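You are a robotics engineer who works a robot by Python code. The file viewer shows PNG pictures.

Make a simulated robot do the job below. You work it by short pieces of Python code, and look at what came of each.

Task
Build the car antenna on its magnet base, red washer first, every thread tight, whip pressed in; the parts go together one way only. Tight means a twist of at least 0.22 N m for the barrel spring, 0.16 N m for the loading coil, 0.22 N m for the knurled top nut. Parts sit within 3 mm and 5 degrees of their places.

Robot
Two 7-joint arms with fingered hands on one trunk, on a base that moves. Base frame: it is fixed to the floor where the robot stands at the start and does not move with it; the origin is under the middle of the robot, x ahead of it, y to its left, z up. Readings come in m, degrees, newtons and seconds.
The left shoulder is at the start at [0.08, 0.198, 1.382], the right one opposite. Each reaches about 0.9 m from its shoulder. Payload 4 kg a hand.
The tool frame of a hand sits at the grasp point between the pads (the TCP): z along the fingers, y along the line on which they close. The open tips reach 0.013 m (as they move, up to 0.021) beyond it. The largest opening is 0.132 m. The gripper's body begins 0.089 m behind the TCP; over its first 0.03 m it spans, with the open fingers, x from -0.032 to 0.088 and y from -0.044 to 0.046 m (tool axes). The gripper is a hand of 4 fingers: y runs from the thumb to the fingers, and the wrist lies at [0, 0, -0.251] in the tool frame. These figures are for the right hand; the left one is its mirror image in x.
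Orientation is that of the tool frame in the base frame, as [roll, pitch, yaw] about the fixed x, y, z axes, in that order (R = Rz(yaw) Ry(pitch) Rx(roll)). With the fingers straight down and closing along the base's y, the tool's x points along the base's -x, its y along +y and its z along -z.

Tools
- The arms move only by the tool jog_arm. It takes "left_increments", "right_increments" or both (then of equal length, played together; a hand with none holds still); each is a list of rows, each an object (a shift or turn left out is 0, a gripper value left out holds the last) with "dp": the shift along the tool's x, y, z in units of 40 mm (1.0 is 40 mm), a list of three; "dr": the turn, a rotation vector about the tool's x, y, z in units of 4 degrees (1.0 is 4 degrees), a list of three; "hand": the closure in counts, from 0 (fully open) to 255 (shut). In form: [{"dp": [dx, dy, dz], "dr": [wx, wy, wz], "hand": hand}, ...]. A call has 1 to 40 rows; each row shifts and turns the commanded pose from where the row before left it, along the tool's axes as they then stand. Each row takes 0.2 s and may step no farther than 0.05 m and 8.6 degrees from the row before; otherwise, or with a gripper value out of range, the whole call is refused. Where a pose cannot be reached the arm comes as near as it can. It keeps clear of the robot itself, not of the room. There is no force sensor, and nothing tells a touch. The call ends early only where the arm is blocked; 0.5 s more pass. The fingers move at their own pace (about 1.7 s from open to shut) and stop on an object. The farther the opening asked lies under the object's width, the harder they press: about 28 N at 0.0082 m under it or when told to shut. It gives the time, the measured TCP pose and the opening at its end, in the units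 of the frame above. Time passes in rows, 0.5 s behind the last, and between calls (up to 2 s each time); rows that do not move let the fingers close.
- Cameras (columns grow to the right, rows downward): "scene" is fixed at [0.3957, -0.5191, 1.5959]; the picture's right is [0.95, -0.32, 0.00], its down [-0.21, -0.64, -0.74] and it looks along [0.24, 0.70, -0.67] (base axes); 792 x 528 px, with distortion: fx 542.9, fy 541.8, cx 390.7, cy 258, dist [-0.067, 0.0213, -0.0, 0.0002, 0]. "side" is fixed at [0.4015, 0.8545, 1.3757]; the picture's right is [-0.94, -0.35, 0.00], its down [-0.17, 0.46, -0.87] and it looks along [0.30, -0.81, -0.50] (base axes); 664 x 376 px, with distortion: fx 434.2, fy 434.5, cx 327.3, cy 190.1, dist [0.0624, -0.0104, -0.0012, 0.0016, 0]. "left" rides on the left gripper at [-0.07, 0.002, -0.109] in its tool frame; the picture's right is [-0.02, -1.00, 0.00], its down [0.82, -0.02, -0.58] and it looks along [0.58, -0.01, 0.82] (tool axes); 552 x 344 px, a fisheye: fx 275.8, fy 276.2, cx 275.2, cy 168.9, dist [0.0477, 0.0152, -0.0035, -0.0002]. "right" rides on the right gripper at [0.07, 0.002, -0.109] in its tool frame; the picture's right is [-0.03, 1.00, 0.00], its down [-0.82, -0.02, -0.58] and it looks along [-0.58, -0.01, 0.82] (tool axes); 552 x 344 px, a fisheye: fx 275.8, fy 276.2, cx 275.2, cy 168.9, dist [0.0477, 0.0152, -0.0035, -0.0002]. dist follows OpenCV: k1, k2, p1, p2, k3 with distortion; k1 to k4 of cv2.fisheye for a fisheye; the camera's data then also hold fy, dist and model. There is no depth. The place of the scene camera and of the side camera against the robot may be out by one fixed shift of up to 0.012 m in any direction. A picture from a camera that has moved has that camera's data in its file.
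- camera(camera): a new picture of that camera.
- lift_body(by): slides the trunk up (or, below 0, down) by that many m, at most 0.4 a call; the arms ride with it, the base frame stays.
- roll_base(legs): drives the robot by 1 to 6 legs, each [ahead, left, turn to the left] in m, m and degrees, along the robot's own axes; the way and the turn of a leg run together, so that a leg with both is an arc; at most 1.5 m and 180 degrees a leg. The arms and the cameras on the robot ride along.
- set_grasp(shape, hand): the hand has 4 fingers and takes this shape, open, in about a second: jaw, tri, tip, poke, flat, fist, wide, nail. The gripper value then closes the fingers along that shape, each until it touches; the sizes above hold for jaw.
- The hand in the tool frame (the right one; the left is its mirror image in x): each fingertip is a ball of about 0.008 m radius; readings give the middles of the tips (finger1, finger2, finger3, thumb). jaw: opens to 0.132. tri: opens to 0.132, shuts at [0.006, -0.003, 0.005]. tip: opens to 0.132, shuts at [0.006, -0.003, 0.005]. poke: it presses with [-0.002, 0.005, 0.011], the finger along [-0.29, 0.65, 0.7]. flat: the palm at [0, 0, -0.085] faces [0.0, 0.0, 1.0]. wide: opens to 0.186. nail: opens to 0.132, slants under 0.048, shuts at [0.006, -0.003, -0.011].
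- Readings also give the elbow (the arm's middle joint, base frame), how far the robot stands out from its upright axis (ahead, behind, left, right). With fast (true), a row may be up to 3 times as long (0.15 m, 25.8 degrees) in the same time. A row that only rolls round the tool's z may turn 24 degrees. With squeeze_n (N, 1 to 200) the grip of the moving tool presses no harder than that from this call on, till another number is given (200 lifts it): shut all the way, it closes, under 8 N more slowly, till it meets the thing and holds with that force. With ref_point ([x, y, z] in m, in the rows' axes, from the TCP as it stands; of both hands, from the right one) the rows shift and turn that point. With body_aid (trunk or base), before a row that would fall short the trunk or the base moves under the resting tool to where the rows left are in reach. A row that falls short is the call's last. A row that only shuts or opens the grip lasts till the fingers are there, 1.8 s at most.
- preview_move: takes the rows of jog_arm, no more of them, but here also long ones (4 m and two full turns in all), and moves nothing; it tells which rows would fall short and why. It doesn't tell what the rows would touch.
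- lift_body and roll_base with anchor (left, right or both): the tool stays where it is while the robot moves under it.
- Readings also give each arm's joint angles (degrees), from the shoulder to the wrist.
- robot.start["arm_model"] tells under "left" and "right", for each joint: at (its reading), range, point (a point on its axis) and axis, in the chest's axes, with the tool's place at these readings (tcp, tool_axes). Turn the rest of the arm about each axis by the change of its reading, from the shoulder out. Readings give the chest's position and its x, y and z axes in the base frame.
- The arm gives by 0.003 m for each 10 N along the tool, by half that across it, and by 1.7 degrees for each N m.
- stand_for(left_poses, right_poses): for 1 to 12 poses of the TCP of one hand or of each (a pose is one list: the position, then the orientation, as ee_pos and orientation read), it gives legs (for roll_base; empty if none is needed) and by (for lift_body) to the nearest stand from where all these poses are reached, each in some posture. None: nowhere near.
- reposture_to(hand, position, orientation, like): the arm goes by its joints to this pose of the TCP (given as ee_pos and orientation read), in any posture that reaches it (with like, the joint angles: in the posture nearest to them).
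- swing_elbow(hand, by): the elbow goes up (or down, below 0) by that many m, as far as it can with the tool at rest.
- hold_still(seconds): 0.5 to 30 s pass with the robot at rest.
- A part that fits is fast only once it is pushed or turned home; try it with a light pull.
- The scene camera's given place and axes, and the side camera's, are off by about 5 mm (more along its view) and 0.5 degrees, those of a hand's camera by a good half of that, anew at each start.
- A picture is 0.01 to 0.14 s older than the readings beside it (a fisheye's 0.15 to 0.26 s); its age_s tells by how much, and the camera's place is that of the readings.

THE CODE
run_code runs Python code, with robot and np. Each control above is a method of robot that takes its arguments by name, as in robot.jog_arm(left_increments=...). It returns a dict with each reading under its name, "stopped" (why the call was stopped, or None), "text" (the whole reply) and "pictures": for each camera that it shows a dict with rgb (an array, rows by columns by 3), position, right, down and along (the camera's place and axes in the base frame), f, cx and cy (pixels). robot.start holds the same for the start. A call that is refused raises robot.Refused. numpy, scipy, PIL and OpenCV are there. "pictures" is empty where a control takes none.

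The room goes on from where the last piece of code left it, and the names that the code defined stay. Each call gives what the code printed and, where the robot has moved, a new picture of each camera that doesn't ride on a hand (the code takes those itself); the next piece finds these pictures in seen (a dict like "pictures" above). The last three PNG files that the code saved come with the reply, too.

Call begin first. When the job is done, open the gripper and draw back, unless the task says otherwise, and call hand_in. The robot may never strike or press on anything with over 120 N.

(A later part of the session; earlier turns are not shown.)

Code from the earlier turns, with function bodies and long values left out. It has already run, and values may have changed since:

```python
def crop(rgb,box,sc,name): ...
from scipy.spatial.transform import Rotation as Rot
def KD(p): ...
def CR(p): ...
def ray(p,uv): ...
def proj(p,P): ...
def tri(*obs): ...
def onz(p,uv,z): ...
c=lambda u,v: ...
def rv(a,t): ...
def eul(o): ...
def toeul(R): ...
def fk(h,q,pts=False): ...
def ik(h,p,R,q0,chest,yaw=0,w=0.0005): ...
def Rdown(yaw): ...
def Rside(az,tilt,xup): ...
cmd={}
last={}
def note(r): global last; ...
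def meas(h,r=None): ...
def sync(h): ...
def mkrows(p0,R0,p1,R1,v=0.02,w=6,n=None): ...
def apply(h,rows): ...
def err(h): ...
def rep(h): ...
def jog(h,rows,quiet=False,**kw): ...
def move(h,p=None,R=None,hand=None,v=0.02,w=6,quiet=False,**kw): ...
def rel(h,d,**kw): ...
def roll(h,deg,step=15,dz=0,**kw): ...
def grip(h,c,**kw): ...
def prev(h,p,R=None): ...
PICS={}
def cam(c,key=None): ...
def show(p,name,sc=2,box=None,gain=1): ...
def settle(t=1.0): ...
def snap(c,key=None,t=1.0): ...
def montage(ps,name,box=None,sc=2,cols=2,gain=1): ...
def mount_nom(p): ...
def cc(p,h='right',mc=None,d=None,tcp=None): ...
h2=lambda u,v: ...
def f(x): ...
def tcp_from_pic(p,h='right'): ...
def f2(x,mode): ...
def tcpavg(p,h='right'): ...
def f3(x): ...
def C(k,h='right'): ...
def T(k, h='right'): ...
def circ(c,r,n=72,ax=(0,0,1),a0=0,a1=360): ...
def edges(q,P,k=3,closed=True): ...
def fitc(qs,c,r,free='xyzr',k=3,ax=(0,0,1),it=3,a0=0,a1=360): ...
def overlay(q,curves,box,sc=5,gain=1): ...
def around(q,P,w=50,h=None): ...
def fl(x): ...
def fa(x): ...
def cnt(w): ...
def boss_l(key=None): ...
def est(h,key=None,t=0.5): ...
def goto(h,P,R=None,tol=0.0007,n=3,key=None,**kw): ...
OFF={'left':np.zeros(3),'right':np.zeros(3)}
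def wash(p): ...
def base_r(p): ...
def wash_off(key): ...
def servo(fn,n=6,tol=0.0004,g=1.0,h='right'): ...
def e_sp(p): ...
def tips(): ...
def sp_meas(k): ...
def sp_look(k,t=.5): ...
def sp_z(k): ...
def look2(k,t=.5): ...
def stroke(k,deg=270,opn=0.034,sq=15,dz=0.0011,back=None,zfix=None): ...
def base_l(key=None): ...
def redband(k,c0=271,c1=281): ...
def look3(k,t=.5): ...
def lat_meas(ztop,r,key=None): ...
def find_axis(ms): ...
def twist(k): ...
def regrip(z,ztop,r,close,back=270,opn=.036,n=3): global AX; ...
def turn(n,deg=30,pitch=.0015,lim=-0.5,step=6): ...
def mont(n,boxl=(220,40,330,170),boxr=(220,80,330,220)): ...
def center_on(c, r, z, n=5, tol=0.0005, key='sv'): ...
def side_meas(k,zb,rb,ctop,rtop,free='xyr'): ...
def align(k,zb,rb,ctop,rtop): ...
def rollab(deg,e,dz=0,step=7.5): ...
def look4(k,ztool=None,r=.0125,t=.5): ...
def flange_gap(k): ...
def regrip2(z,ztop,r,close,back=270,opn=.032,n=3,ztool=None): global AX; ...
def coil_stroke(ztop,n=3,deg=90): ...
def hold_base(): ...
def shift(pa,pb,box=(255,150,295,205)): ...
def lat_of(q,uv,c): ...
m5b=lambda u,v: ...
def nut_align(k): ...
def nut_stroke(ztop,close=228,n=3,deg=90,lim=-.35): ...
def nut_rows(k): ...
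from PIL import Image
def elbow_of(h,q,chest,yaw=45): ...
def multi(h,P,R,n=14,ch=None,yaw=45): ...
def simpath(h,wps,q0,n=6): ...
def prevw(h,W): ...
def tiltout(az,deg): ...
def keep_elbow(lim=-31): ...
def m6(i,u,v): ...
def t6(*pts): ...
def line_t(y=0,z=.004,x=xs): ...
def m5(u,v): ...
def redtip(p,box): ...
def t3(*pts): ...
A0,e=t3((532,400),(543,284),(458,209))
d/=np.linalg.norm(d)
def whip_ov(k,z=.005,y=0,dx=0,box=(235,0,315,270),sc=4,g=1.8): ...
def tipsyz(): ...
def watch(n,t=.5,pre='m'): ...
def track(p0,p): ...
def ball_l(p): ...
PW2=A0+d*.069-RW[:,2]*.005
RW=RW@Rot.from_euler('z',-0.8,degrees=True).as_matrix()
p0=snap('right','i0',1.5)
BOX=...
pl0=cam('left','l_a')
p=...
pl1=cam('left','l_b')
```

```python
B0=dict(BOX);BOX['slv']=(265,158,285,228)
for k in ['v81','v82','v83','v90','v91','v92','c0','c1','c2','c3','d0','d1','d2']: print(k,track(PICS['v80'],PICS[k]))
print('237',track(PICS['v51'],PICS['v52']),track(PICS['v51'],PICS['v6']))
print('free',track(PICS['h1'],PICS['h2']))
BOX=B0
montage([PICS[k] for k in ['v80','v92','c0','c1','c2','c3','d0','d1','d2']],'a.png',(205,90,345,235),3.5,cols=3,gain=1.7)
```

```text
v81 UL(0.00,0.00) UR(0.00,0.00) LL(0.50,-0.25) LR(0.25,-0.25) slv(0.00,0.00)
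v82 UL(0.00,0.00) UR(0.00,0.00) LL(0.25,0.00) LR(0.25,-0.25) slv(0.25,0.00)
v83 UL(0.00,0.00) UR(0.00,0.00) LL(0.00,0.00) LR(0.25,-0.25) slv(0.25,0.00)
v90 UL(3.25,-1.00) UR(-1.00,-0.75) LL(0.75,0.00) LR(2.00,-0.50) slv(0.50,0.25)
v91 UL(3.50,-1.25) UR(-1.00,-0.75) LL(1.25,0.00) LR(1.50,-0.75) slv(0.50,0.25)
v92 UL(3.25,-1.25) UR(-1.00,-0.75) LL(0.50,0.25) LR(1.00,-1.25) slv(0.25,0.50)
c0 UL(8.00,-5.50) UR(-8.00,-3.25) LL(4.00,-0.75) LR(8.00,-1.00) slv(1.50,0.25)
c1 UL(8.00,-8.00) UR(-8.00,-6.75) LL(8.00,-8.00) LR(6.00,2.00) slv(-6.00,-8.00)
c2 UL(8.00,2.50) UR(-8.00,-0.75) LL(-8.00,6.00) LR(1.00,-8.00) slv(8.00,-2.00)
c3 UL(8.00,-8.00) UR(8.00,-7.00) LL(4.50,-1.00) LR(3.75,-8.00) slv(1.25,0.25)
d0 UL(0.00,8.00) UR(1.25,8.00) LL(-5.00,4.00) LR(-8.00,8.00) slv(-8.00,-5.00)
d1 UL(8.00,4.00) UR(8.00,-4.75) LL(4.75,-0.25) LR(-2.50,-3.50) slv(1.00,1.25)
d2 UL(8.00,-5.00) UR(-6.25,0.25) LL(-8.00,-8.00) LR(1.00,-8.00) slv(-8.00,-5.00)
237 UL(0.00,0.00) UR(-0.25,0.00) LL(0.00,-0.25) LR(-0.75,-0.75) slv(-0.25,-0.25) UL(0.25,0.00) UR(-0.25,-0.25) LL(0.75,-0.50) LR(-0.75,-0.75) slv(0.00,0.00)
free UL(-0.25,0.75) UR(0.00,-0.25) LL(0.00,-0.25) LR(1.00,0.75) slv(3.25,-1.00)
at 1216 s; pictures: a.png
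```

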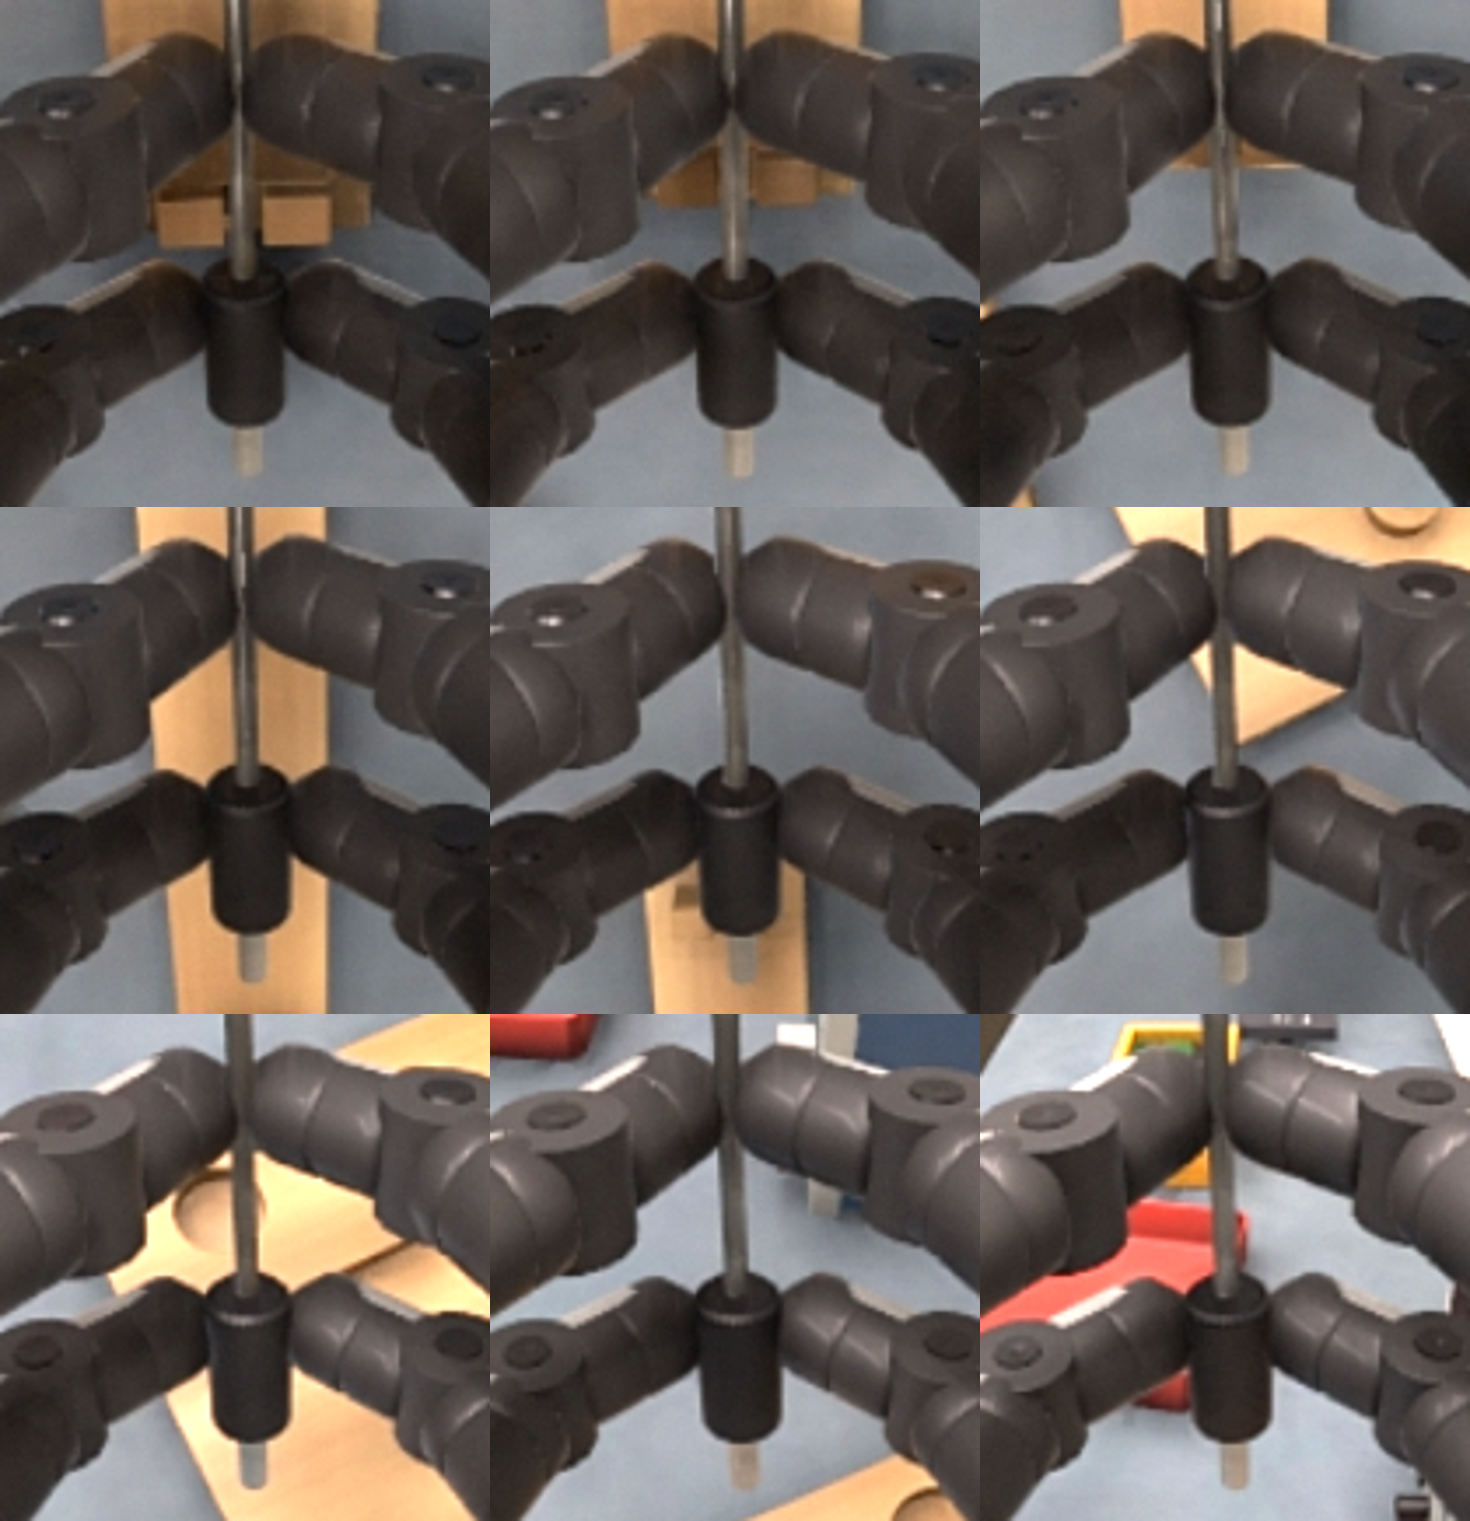

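```python
ks=['j15']
for j in range(4):
    settle(8);cam('right','k%d'%j);ks.append('k%d'%j);print(last['time_s'],tipsyz(),last['right_width'])
for j in range(4,8):
    for m in range(2):
        rel('right',[0,0,.008],v=.004,quiet=True);rel('right',[0,0,-.008],v=.004,quiet=True)
    snap('right','k%d'%j,.5);ks.append('k%d'%j);print(last['time_s'],tipsyz(),last['right_width'])
montage([PICS[k] for k in ks],'a.png',(205,90,345,255),3.3,cols=3,gain=2)
```

```text
1224.5 [[6.2, 5.8], [5.9, 5.3], [-9.3, 5.1], [-7.8, 5.0]] 0.0004
1232.5 [[6.2, 5.8], [5.9, 5.3], [-9.3, 5.1], [-8.8, 4.6]] 0.0004
1240.5 [[6.2, 5.8], [5.9, 5.3], [-9.3, 5.1], [-8.8, 4.6]] 0.0005
1248.5 [[6.2, 5.8], [5.9, 5.3], [-9.3, 5.1], [-8.1, 4.5]] 0.001
1251.9 [[6.2, 5.8], [5.9, 5.3], [-7.9, 5.0], [-8.1, 4.5]] 0.001
1255.7 [[6.2, 5.8], [4.1, 5.0], [-9.2, 4.3], [-8.1, 4.5]] 0.0002
1259.3 [[6.2, 5.8], [4.1, 5.0], [-9.2, 4.3], [-8.1, 4.5]] 0.0002
1262.8 [[2.6, 4.6], [3.2, 4.5], [-6.1, 4.2], [-6.5, 5.0]] 0.0001
at 1263 s; pictures: scene, side, a.png
```

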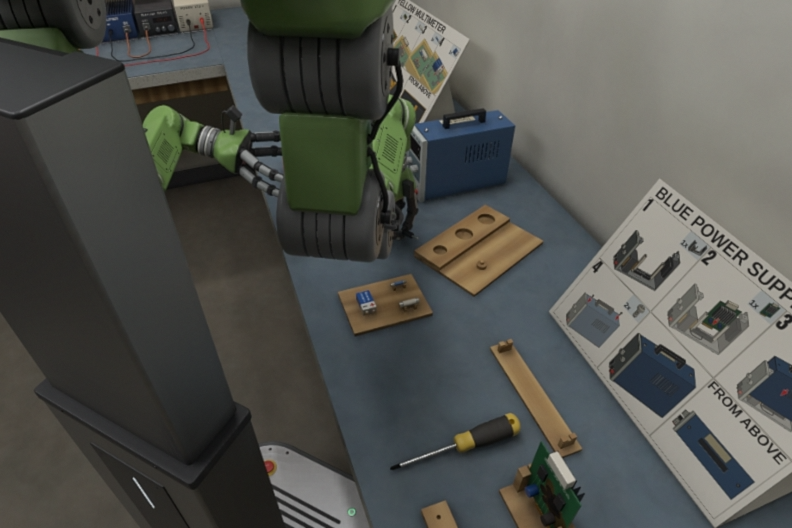

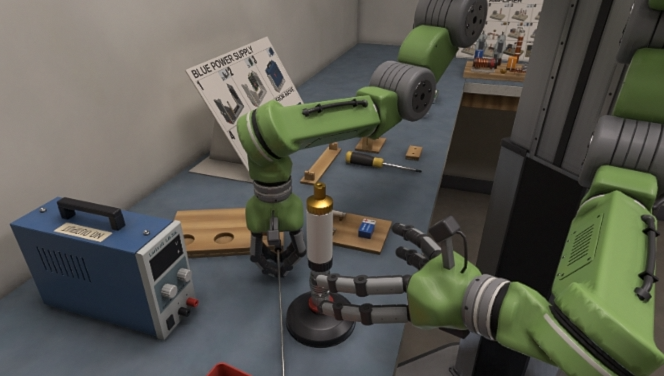

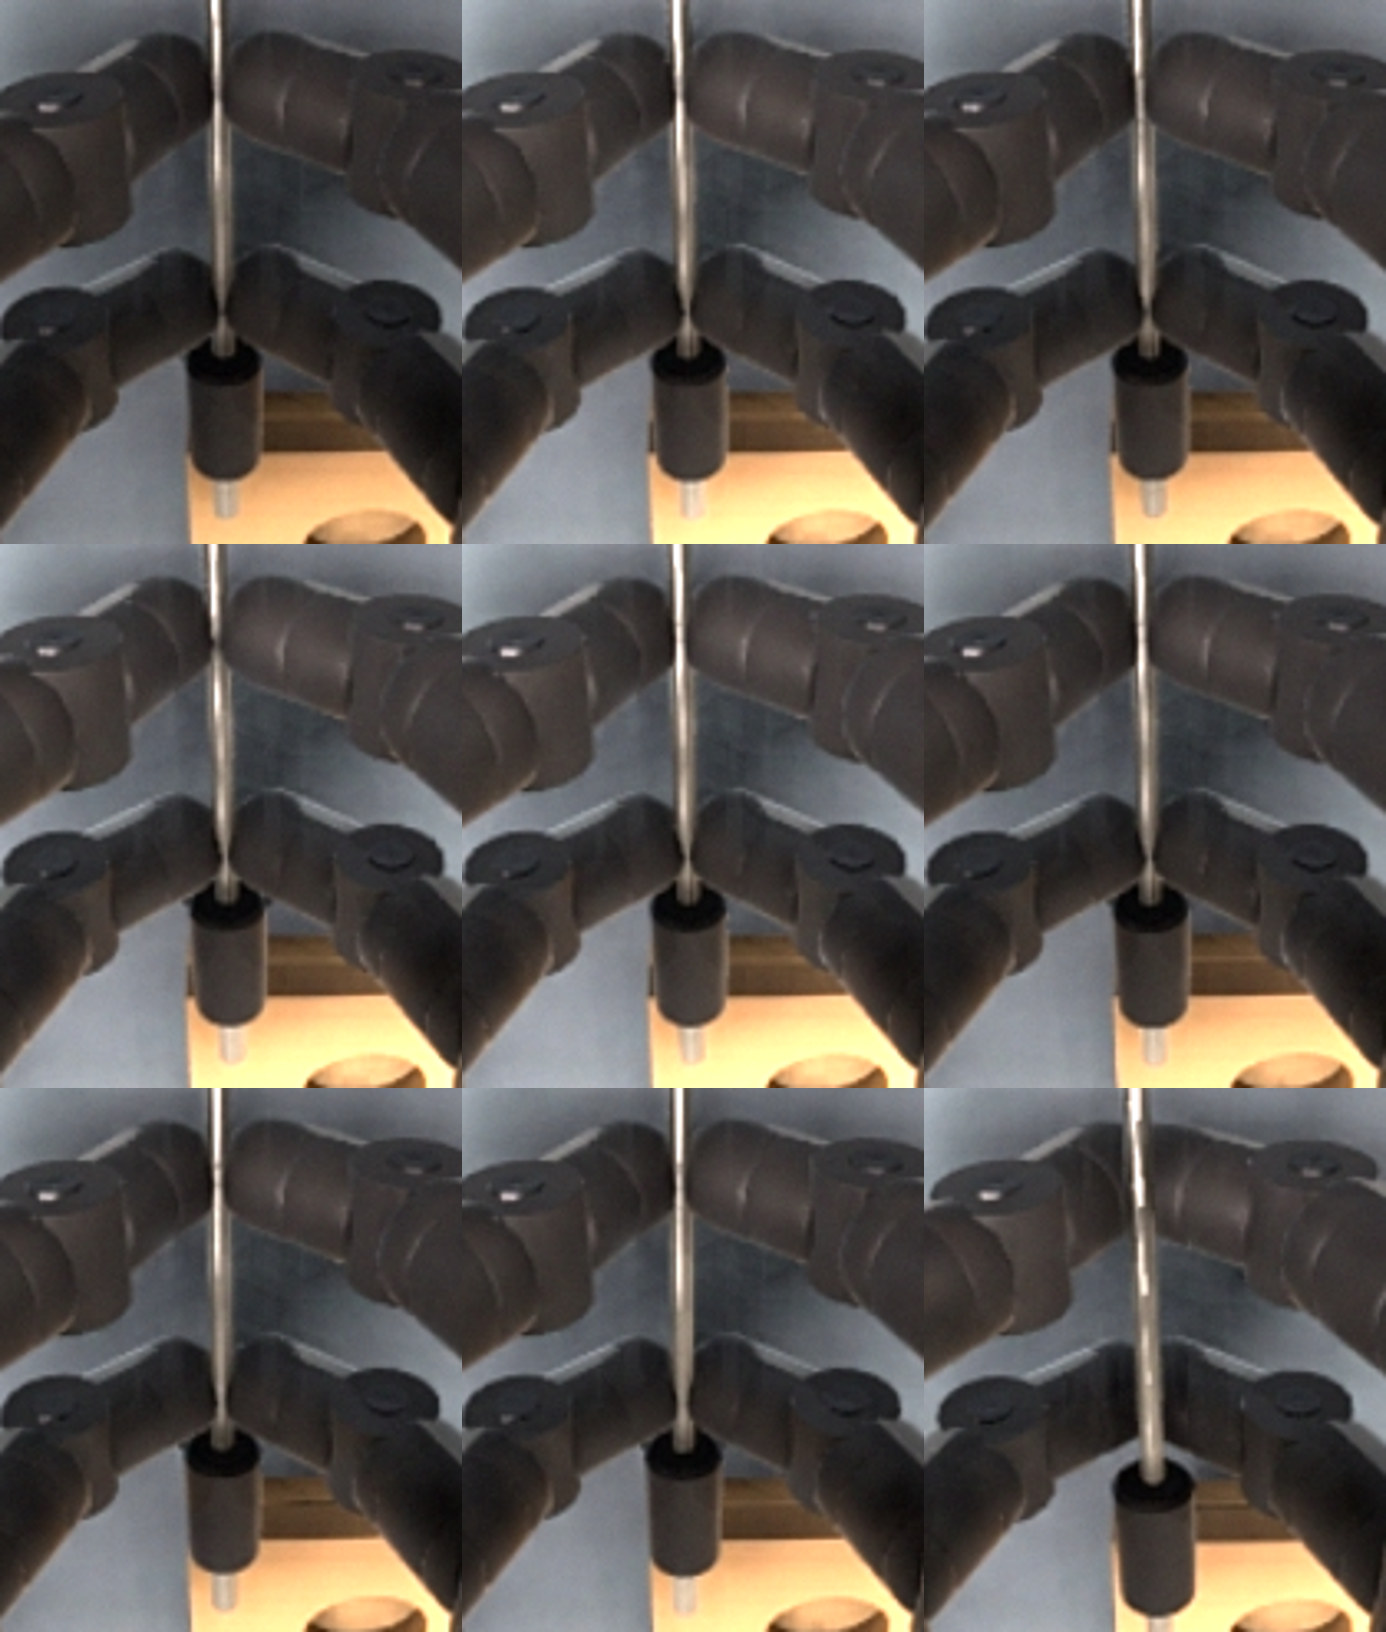

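```python
rel('right',[0,0,-.0115],v=.002,quiet=True);p=snap('right','l0',.5);print(tcpavg(p)[0])
show(p,'b.png',2,gain=1.4);pl=cam('left','l_c');show(pl,'c.png',2)
Image.fromarray(np.hstack([whip_ov('k7',dx=-.023,z=-.005,box=(235,60,315,300)),whip_ov('l0',dx=-.023,z=-.005,box=(235,60,315,300))])).save('a.png')
```

```text
[0.6833 0.3208 0.8766]
at 1265 s; pictures: scene, side, b.png, c.png, a.png
```

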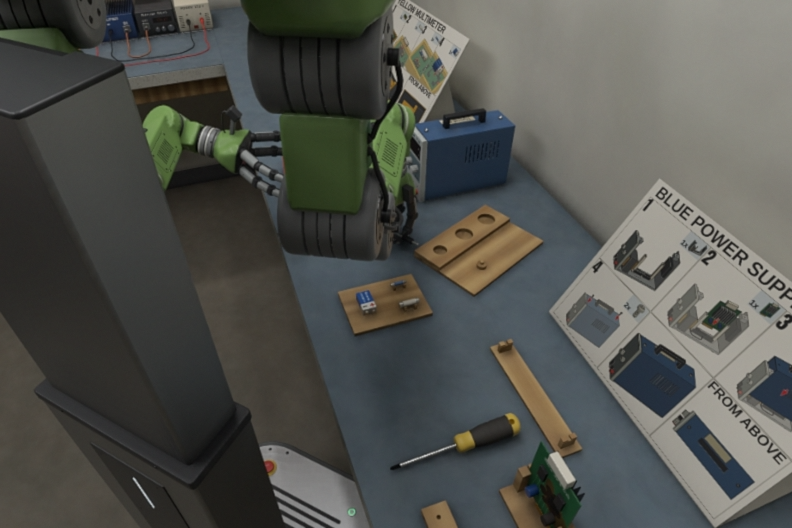

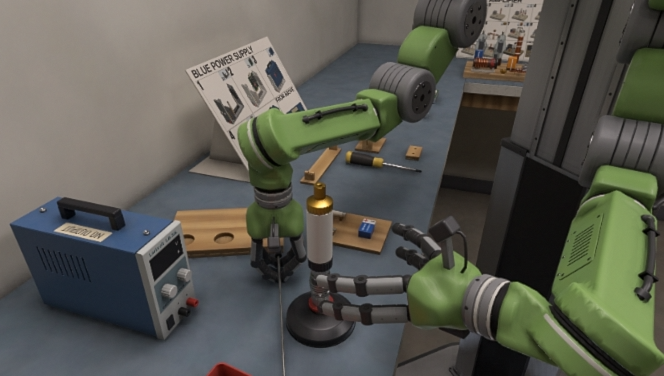

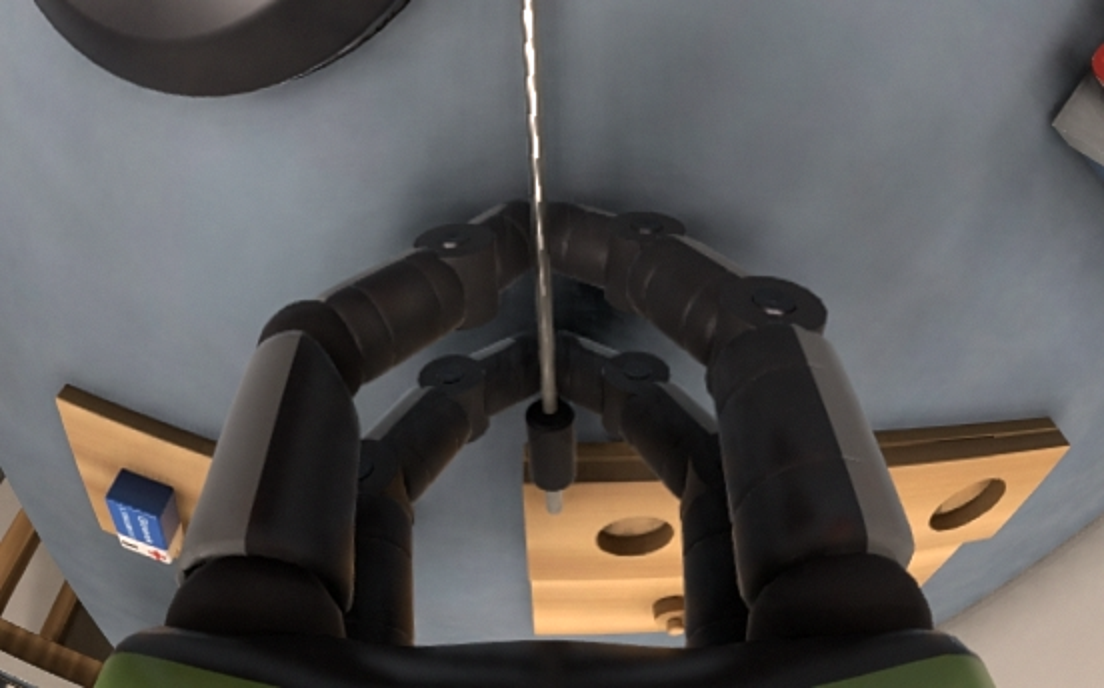

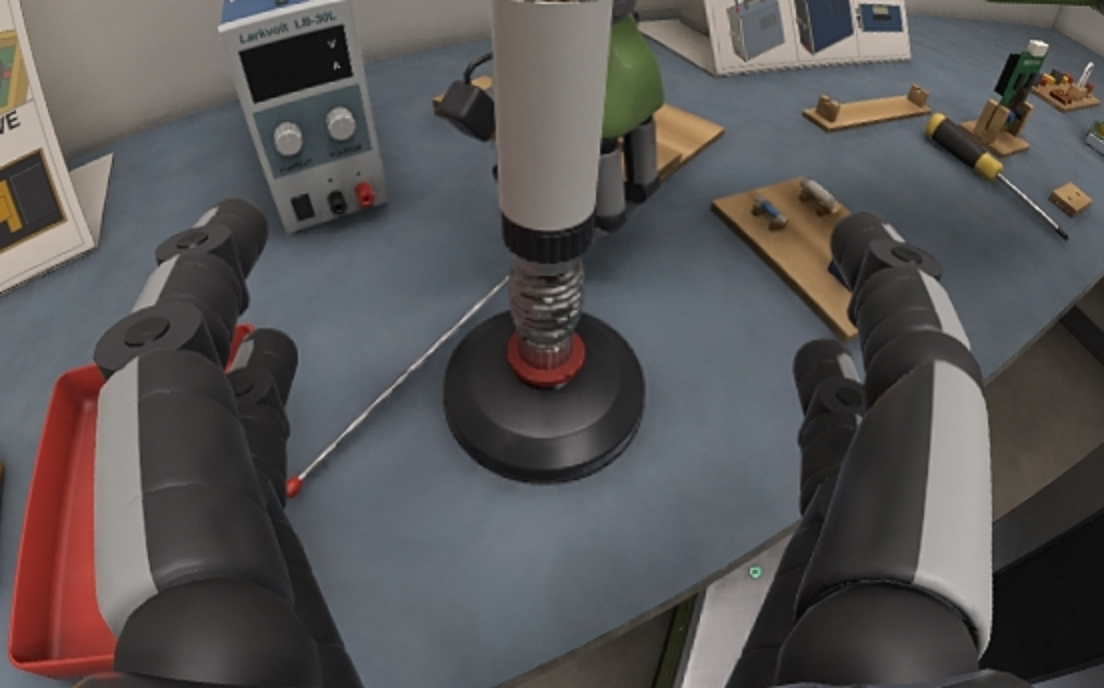

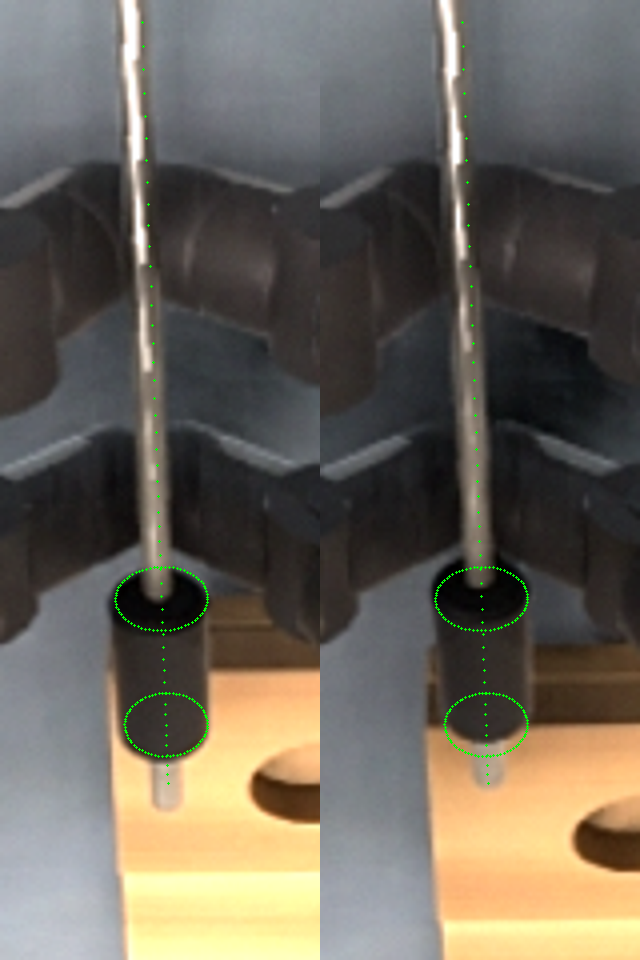

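```python
RW=RW@Rot.from_euler('z',-3.0,degrees=True).as_matrix()
move('right',cmd['right'][0]+RW[:,1]*.010-RW[:,0]*.002,RW,v=.002,w=.6,quiet=True)
rel('right',[0,0,-.002],v=.002,quiet=True);snap('right','l1',.5)
grip('right',cnt(.006),squeeze_n=200,quiet=True);snap('right','l2',.5);grip('right',cnt(.022),quiet=True)
rel('right',[0,0,.02],v=.005,quiet=True);pa=snap('right','l3',1)
move('right',cmd['right'][0]-RW[:,0]*.05+[0,0,.012],quiet=True,v=.01);pb=snap('right','l4',1)
Image.fromarray(np.hstack([whip_ov(k,dx=-.023,z=-.005,box=(235,60,315,300)) for k in ['l1','l2']])).save('a.png');show(pa,'b.png',2);show(pb,'c.png',2)
```

```text
at 1275 s; pictures: scene, side, a.png, b.png, c.png
```

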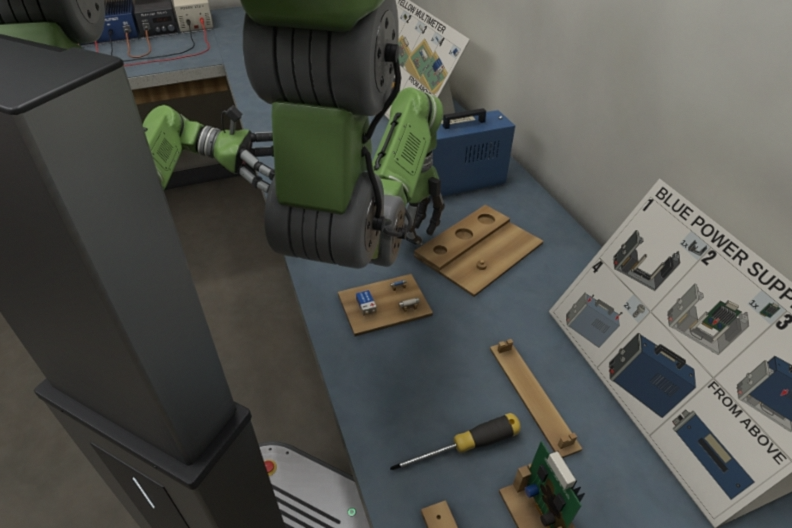

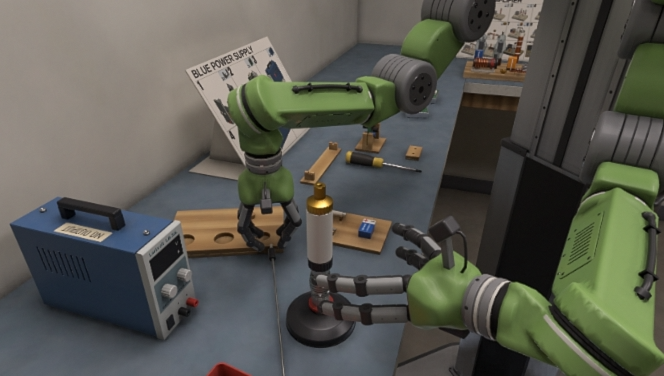

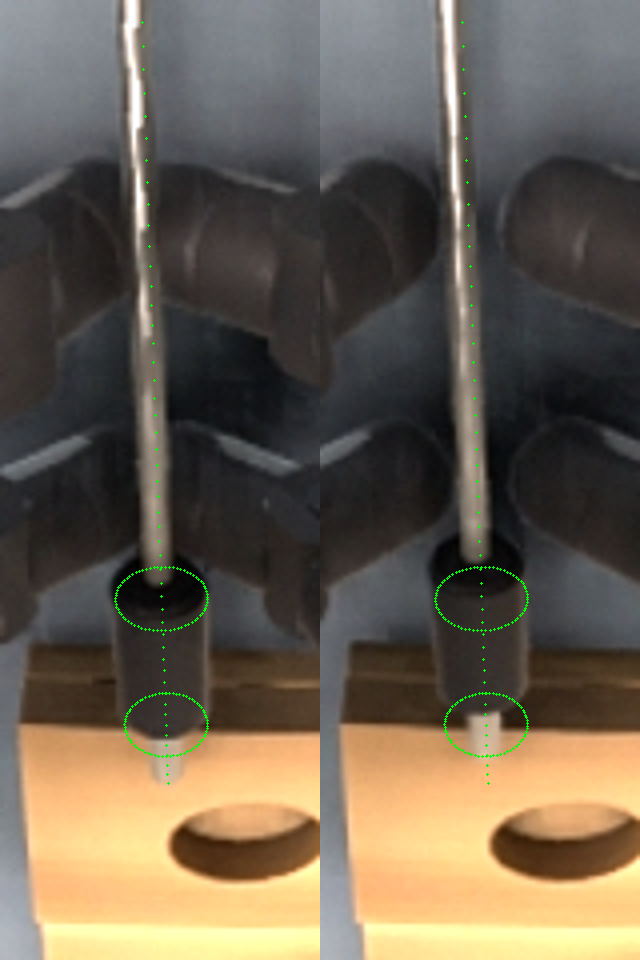

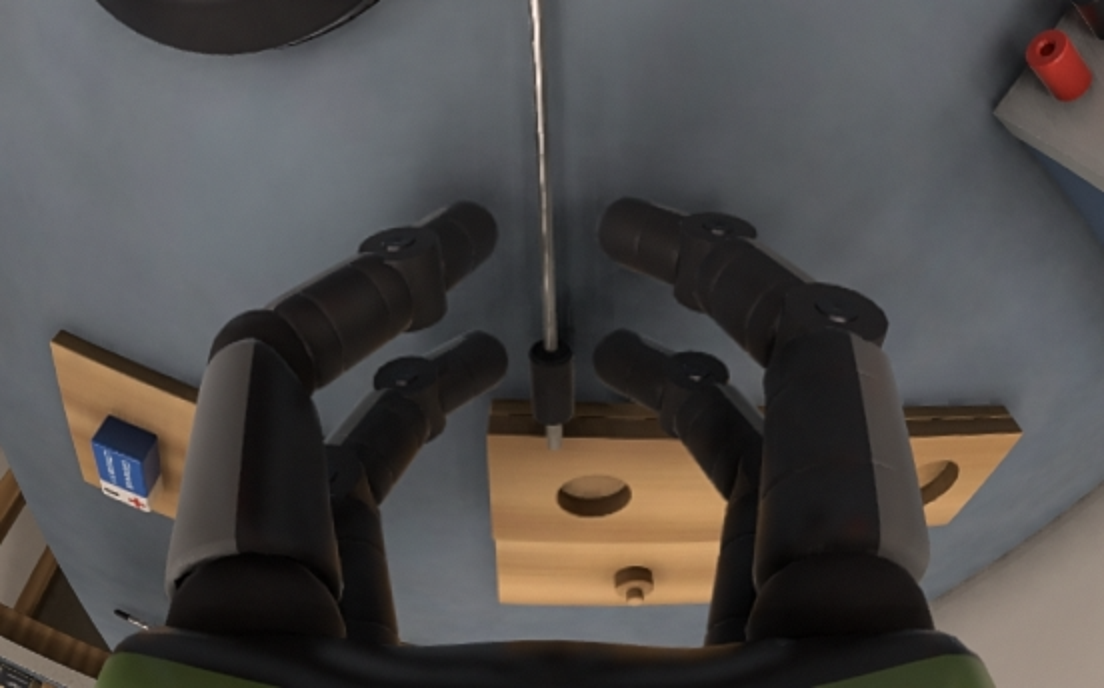

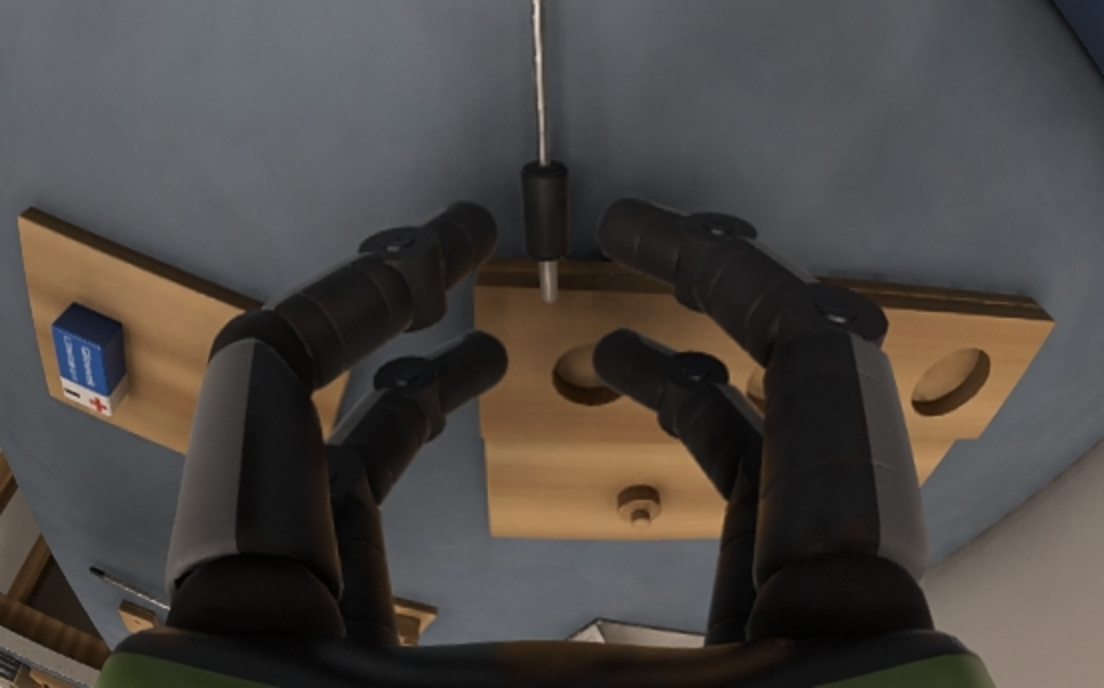

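```python
def locate(k,top,rod,plug=None):
    # sleeve-top centre and a far rod point (2x pixel coords) -> line, using the known slope and height
    q=C(k);S=onz(q,h2(*top),0.8790);P=onz(q,h2(*rod),0.8790)
    for i in range(3): P=onz(q,h2(*rod),0.8790-0.058*np.linalg.norm((P-S)[:2]))
    dd=(P-S)/np.linalg.norm(P-S);return S,dd
K=['l3','l4'];S_,e=t3((551,351),(544,165));print(S_,e,t3((555,447),(549,300)))
S1,d1=locate('l3',(551,351),(535,4));S2,d2=locate('l4',(544,165),(537,4));print(S1,d1,S2,d2)
d=d1;S=(S1+S2)/2;azw=np.degrees(np.arctan2(d[1],d[0]));print(azw)
RW=Rside(azw,93.3,1);PW=S+d*.006-RW[:,2]*.005
move('right',PW+OFF['right']+[0,0,.018],RW,v=.01,quiet=True)
p=goto('right',PW,RW,key='m0',v=.005)
Image.fromarray(np.hstack([whip_ov('m0')])).save('a.png')
```

```text
[0.7049 0.3033 0.8813] [0.0005, 0.0005] (array([0.7263, 0.2662, 0.8804]), [0.0004, 0.0004])
[0.7054 0.3013 0.879 ] [-0.5053  0.861  -0.0579] [0.7058 0.3028 0.879 ] [-0.503   0.8623 -0.0579]
120.4107226849054
right at [0.702  0.3073 0.8842] err [-0.4 -0.2  0.6] off [ 0.7  0.5 -1. ] tries 2 tilt [ 0.03  0.04 -0.24] q [ -16.   -6.   42.   60.   38. -120.   71.]
at 1280 s; pictures: scene, side, a.png
```

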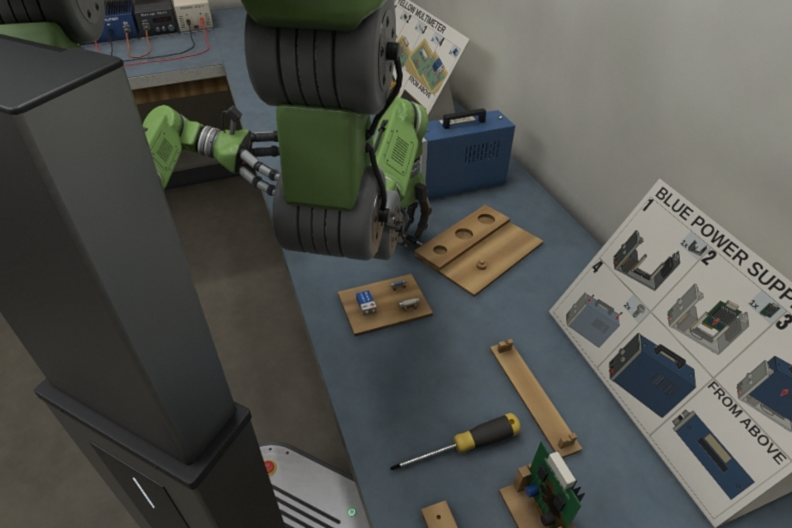

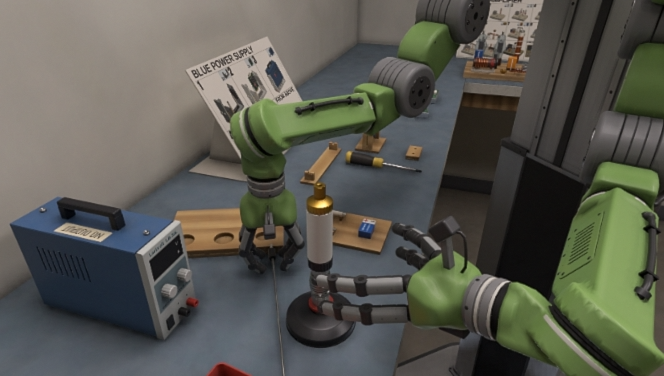

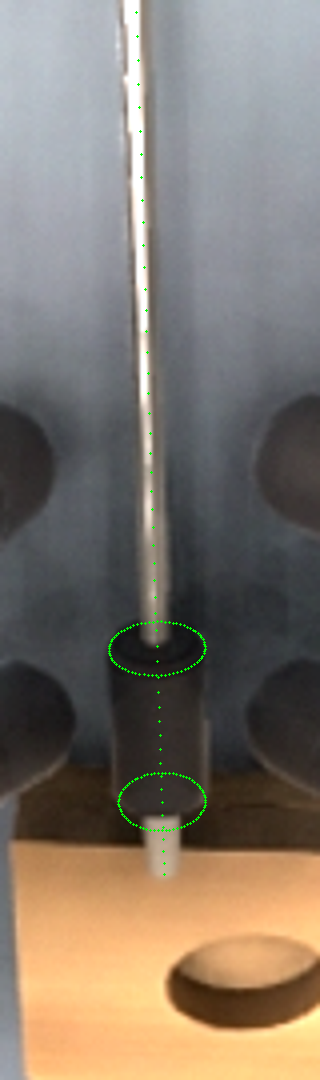

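```python
def ball_l(): 
    p=cam('left');return redtip(p,(125,205,175,262)).round(2)
print(ball_l())
grip('right',cnt(.007),quiet=True);print(cnt(.007));watch(6);cam('right','m1');print(ball_l())
rel('right',[0,0,.010],v=.002,quiet=True);watch(3);cam('right','m2');print(ball_l())
Image.fromarray(np.hstack([whip_ov(k) for k in ['m0','m1','m2']])).save('a.png')
```

```text
[147.4 242.4]
239
1281.2 [[8.8, 3.2], [12.8, 5.2], [-12.2, 5.2], [-9.5, 3.6]] 0.0096
1281.7 [[8.8, 3.2], [12.8, 5.2], [-12.2, 5.2], [-8.2, 3.3]] 0.0095
1282.2 [[8.8, 3.2], [12.8, 5.2], [-12.2, 5.2], [-8.9, 3.2]] 0.0106
1282.8 [[7.1, 3.1], [11.4, 4.2], [-12.2, 5.2], [-8.1, 2.9]] 0.0094
1283.3 [[7.7, 3.4], [13.4, 4.8], [-12.2, 5.2], [-9.7, 3.3]] 0.0102
1283.8 [[7.7, 3.4], [12.9, 4.3], [-12.2, 5.2], [-9.7, 3.3]] 0.011
[150.44 245.76]
1285.8 [[8.6, 2.2], [13.3, 4.9], [-12.2, 5.2], [-7.3, 2.8]] 0.0104
1286.3 [[5.6, 2.1], [11.9, 4.2], [-12.2, 5.2], [-8.4, 3.1]] 0.0106
1286.8 [[6.3, 3.2], [13.3, 4.4], [-12.2, 5.2], [-7.0, 3.3]] 0.0098
[150.56 244.6 ]
at 1287 s; pictures: scene, side, a.png
```

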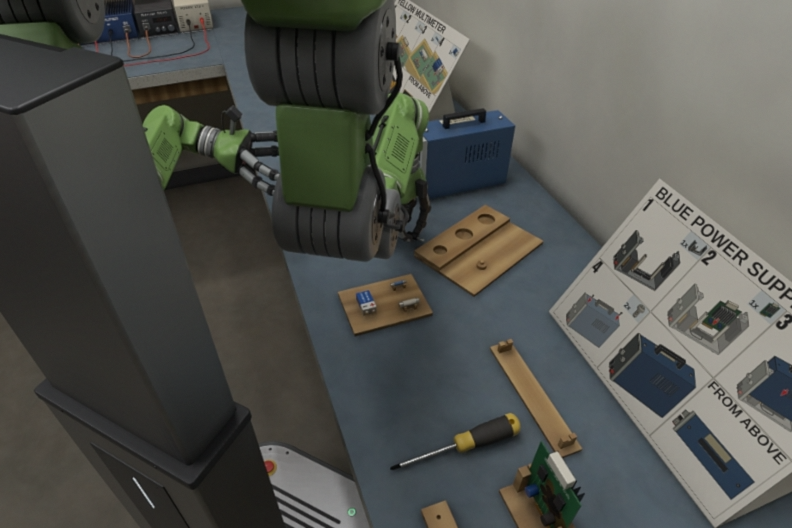

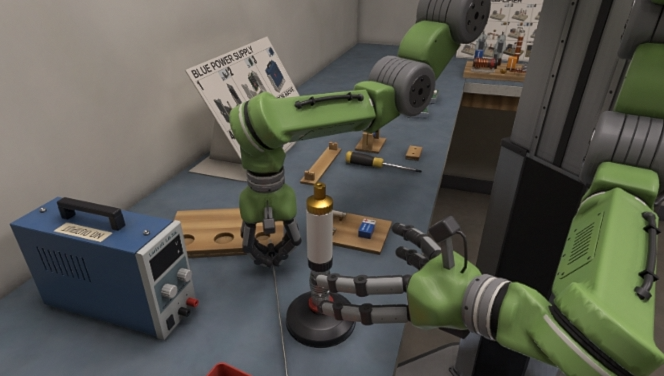

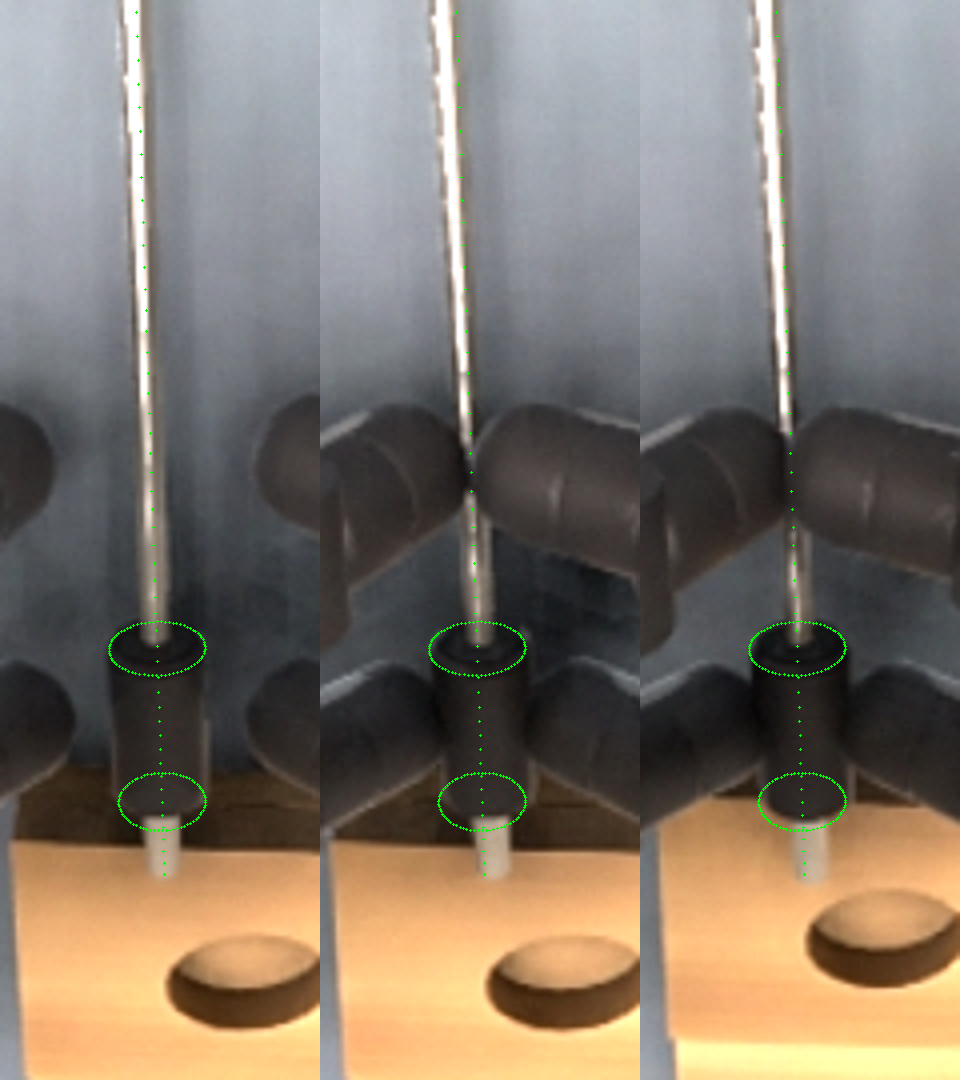

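```python
rel('right',-d*np.array([1,1,0])*.006,v=.002,quiet=True);rel('right',[0,0,-.0095],v=.002,quiet=True);settle(.5)
grip('right',cnt(.022),quiet=True);p=snap('right','n0',1)
Image.fromarray(np.hstack([whip_ov('n0')])).save('a.png');show(p,'b.png',2);print(tcpavg(p)[0])
```

```text
[0.7062 0.3024 0.8844]
at 1292 s; pictures: scene, side, a.png, b.png
```

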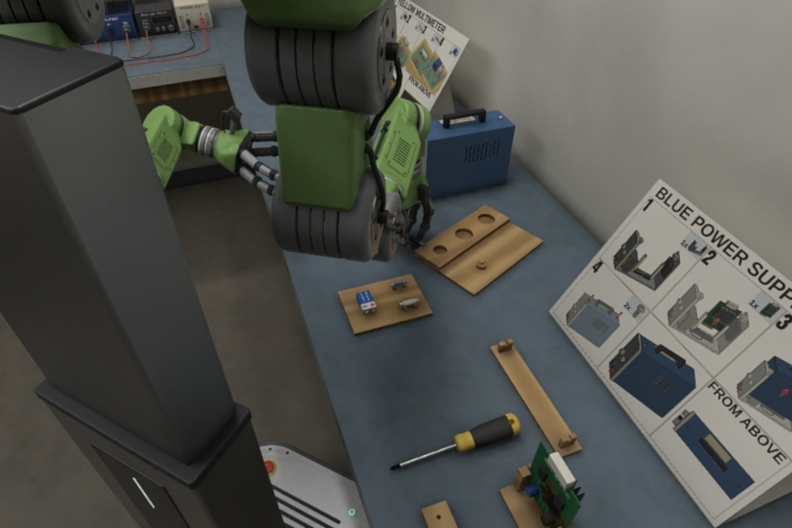

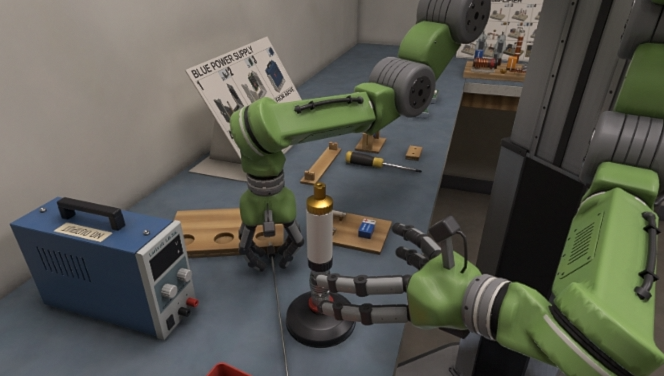

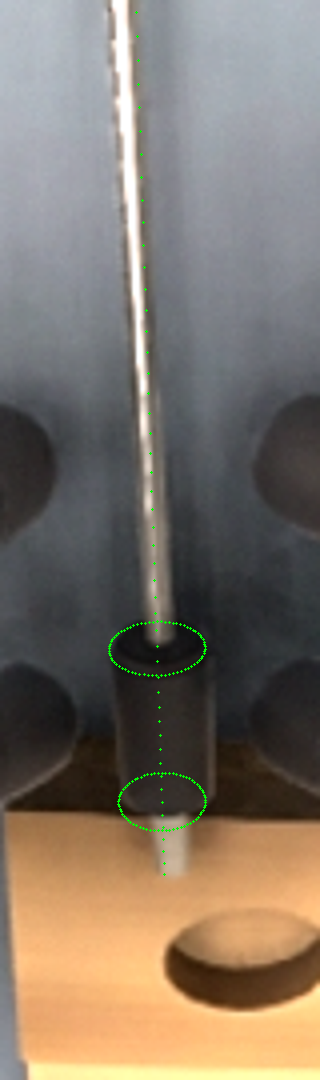

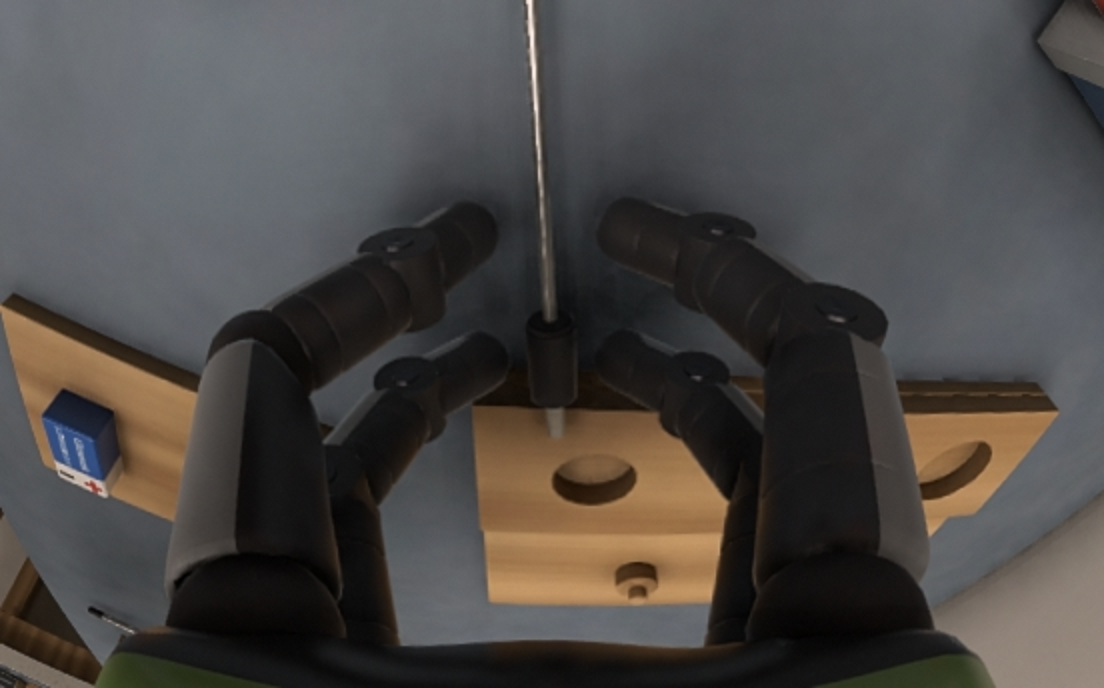

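```python
p0,R0=cmd['right'];c=np.array([-.018,0,.005]);Lp=p0+R0@c+R0[:,1]*.0008
azw=azw+1.4;RW=Rside(azw,102.3,1)
move('right',Lp-RW@c,RW,v=.002,w=1.5,quiet=True);p=snap('right','n1',.5);t,R=tcpavg(p);print('lower pair at',t+R@c,'upper',t+R@[.018,0,.005])
def whip_ov(k,z=.005,y=0,dx=0,sl=0,box=(235,0,315,270),sc=4,g=1.8):
    u=np.array([np.cos(np.radians(sl)),0,-np.sin(np.radians(sl))]);c=np.array([-.018,y,z])+u*dx
    return overlay(T(k),[c+np.outer(np.linspace(-.028,.09,50),u),circ(c+u*.012,.006,ax=u),circ(c-u*.0135,.006,ax=u)],np.array(box),sc,g)
print(ball_l())
grip('right',cnt(.0055),quiet=True);print(cnt(.0055));watch(6);cam('right','n2');pl=cam('left','l_a')
Image.fromarray(np.hstack([whip_ov('n1',sl=9),whip_ov('n2',sl=9)])).save('a.png');show(pl,'b.png',2)
```

```text
lower pair at [0.715  0.2861 0.8801] upper [0.6966 0.316  0.8723]
[154.79 241.2 ]
243
1296.6 [[3.0, 0.8], [10.9, 3.8], [-12.1, 3.5], [-5.8, 2.7]] 0.0109
1297.1 [[3.0, 0.8], [10.9, 3.8], [-12.1, 3.5], [-5.8, 2.7]] 0.0106
1297.6 [[3.0, 0.8], [10.9, 3.8], [-12.1, 3.5], [-5.8, 2.7]] 0.0106
1298.1 [[3.0, 0.8], [10.9, 3.8], [-12.1, 3.5], [-5.8, 2.7]] 0.0106
1298.6 [[3.0, 0.8], [10.9, 3.8], [-12.1, 3.5], [-5.8, 2.7]] 0.0106
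1299.1 [[3.0, 0.8], [10.9, 3.8], [-12.1, 3.5], [-5.8, 2.7]] 0.0106
at 1299 s; pictures: scene, side, a.png, b.png
```

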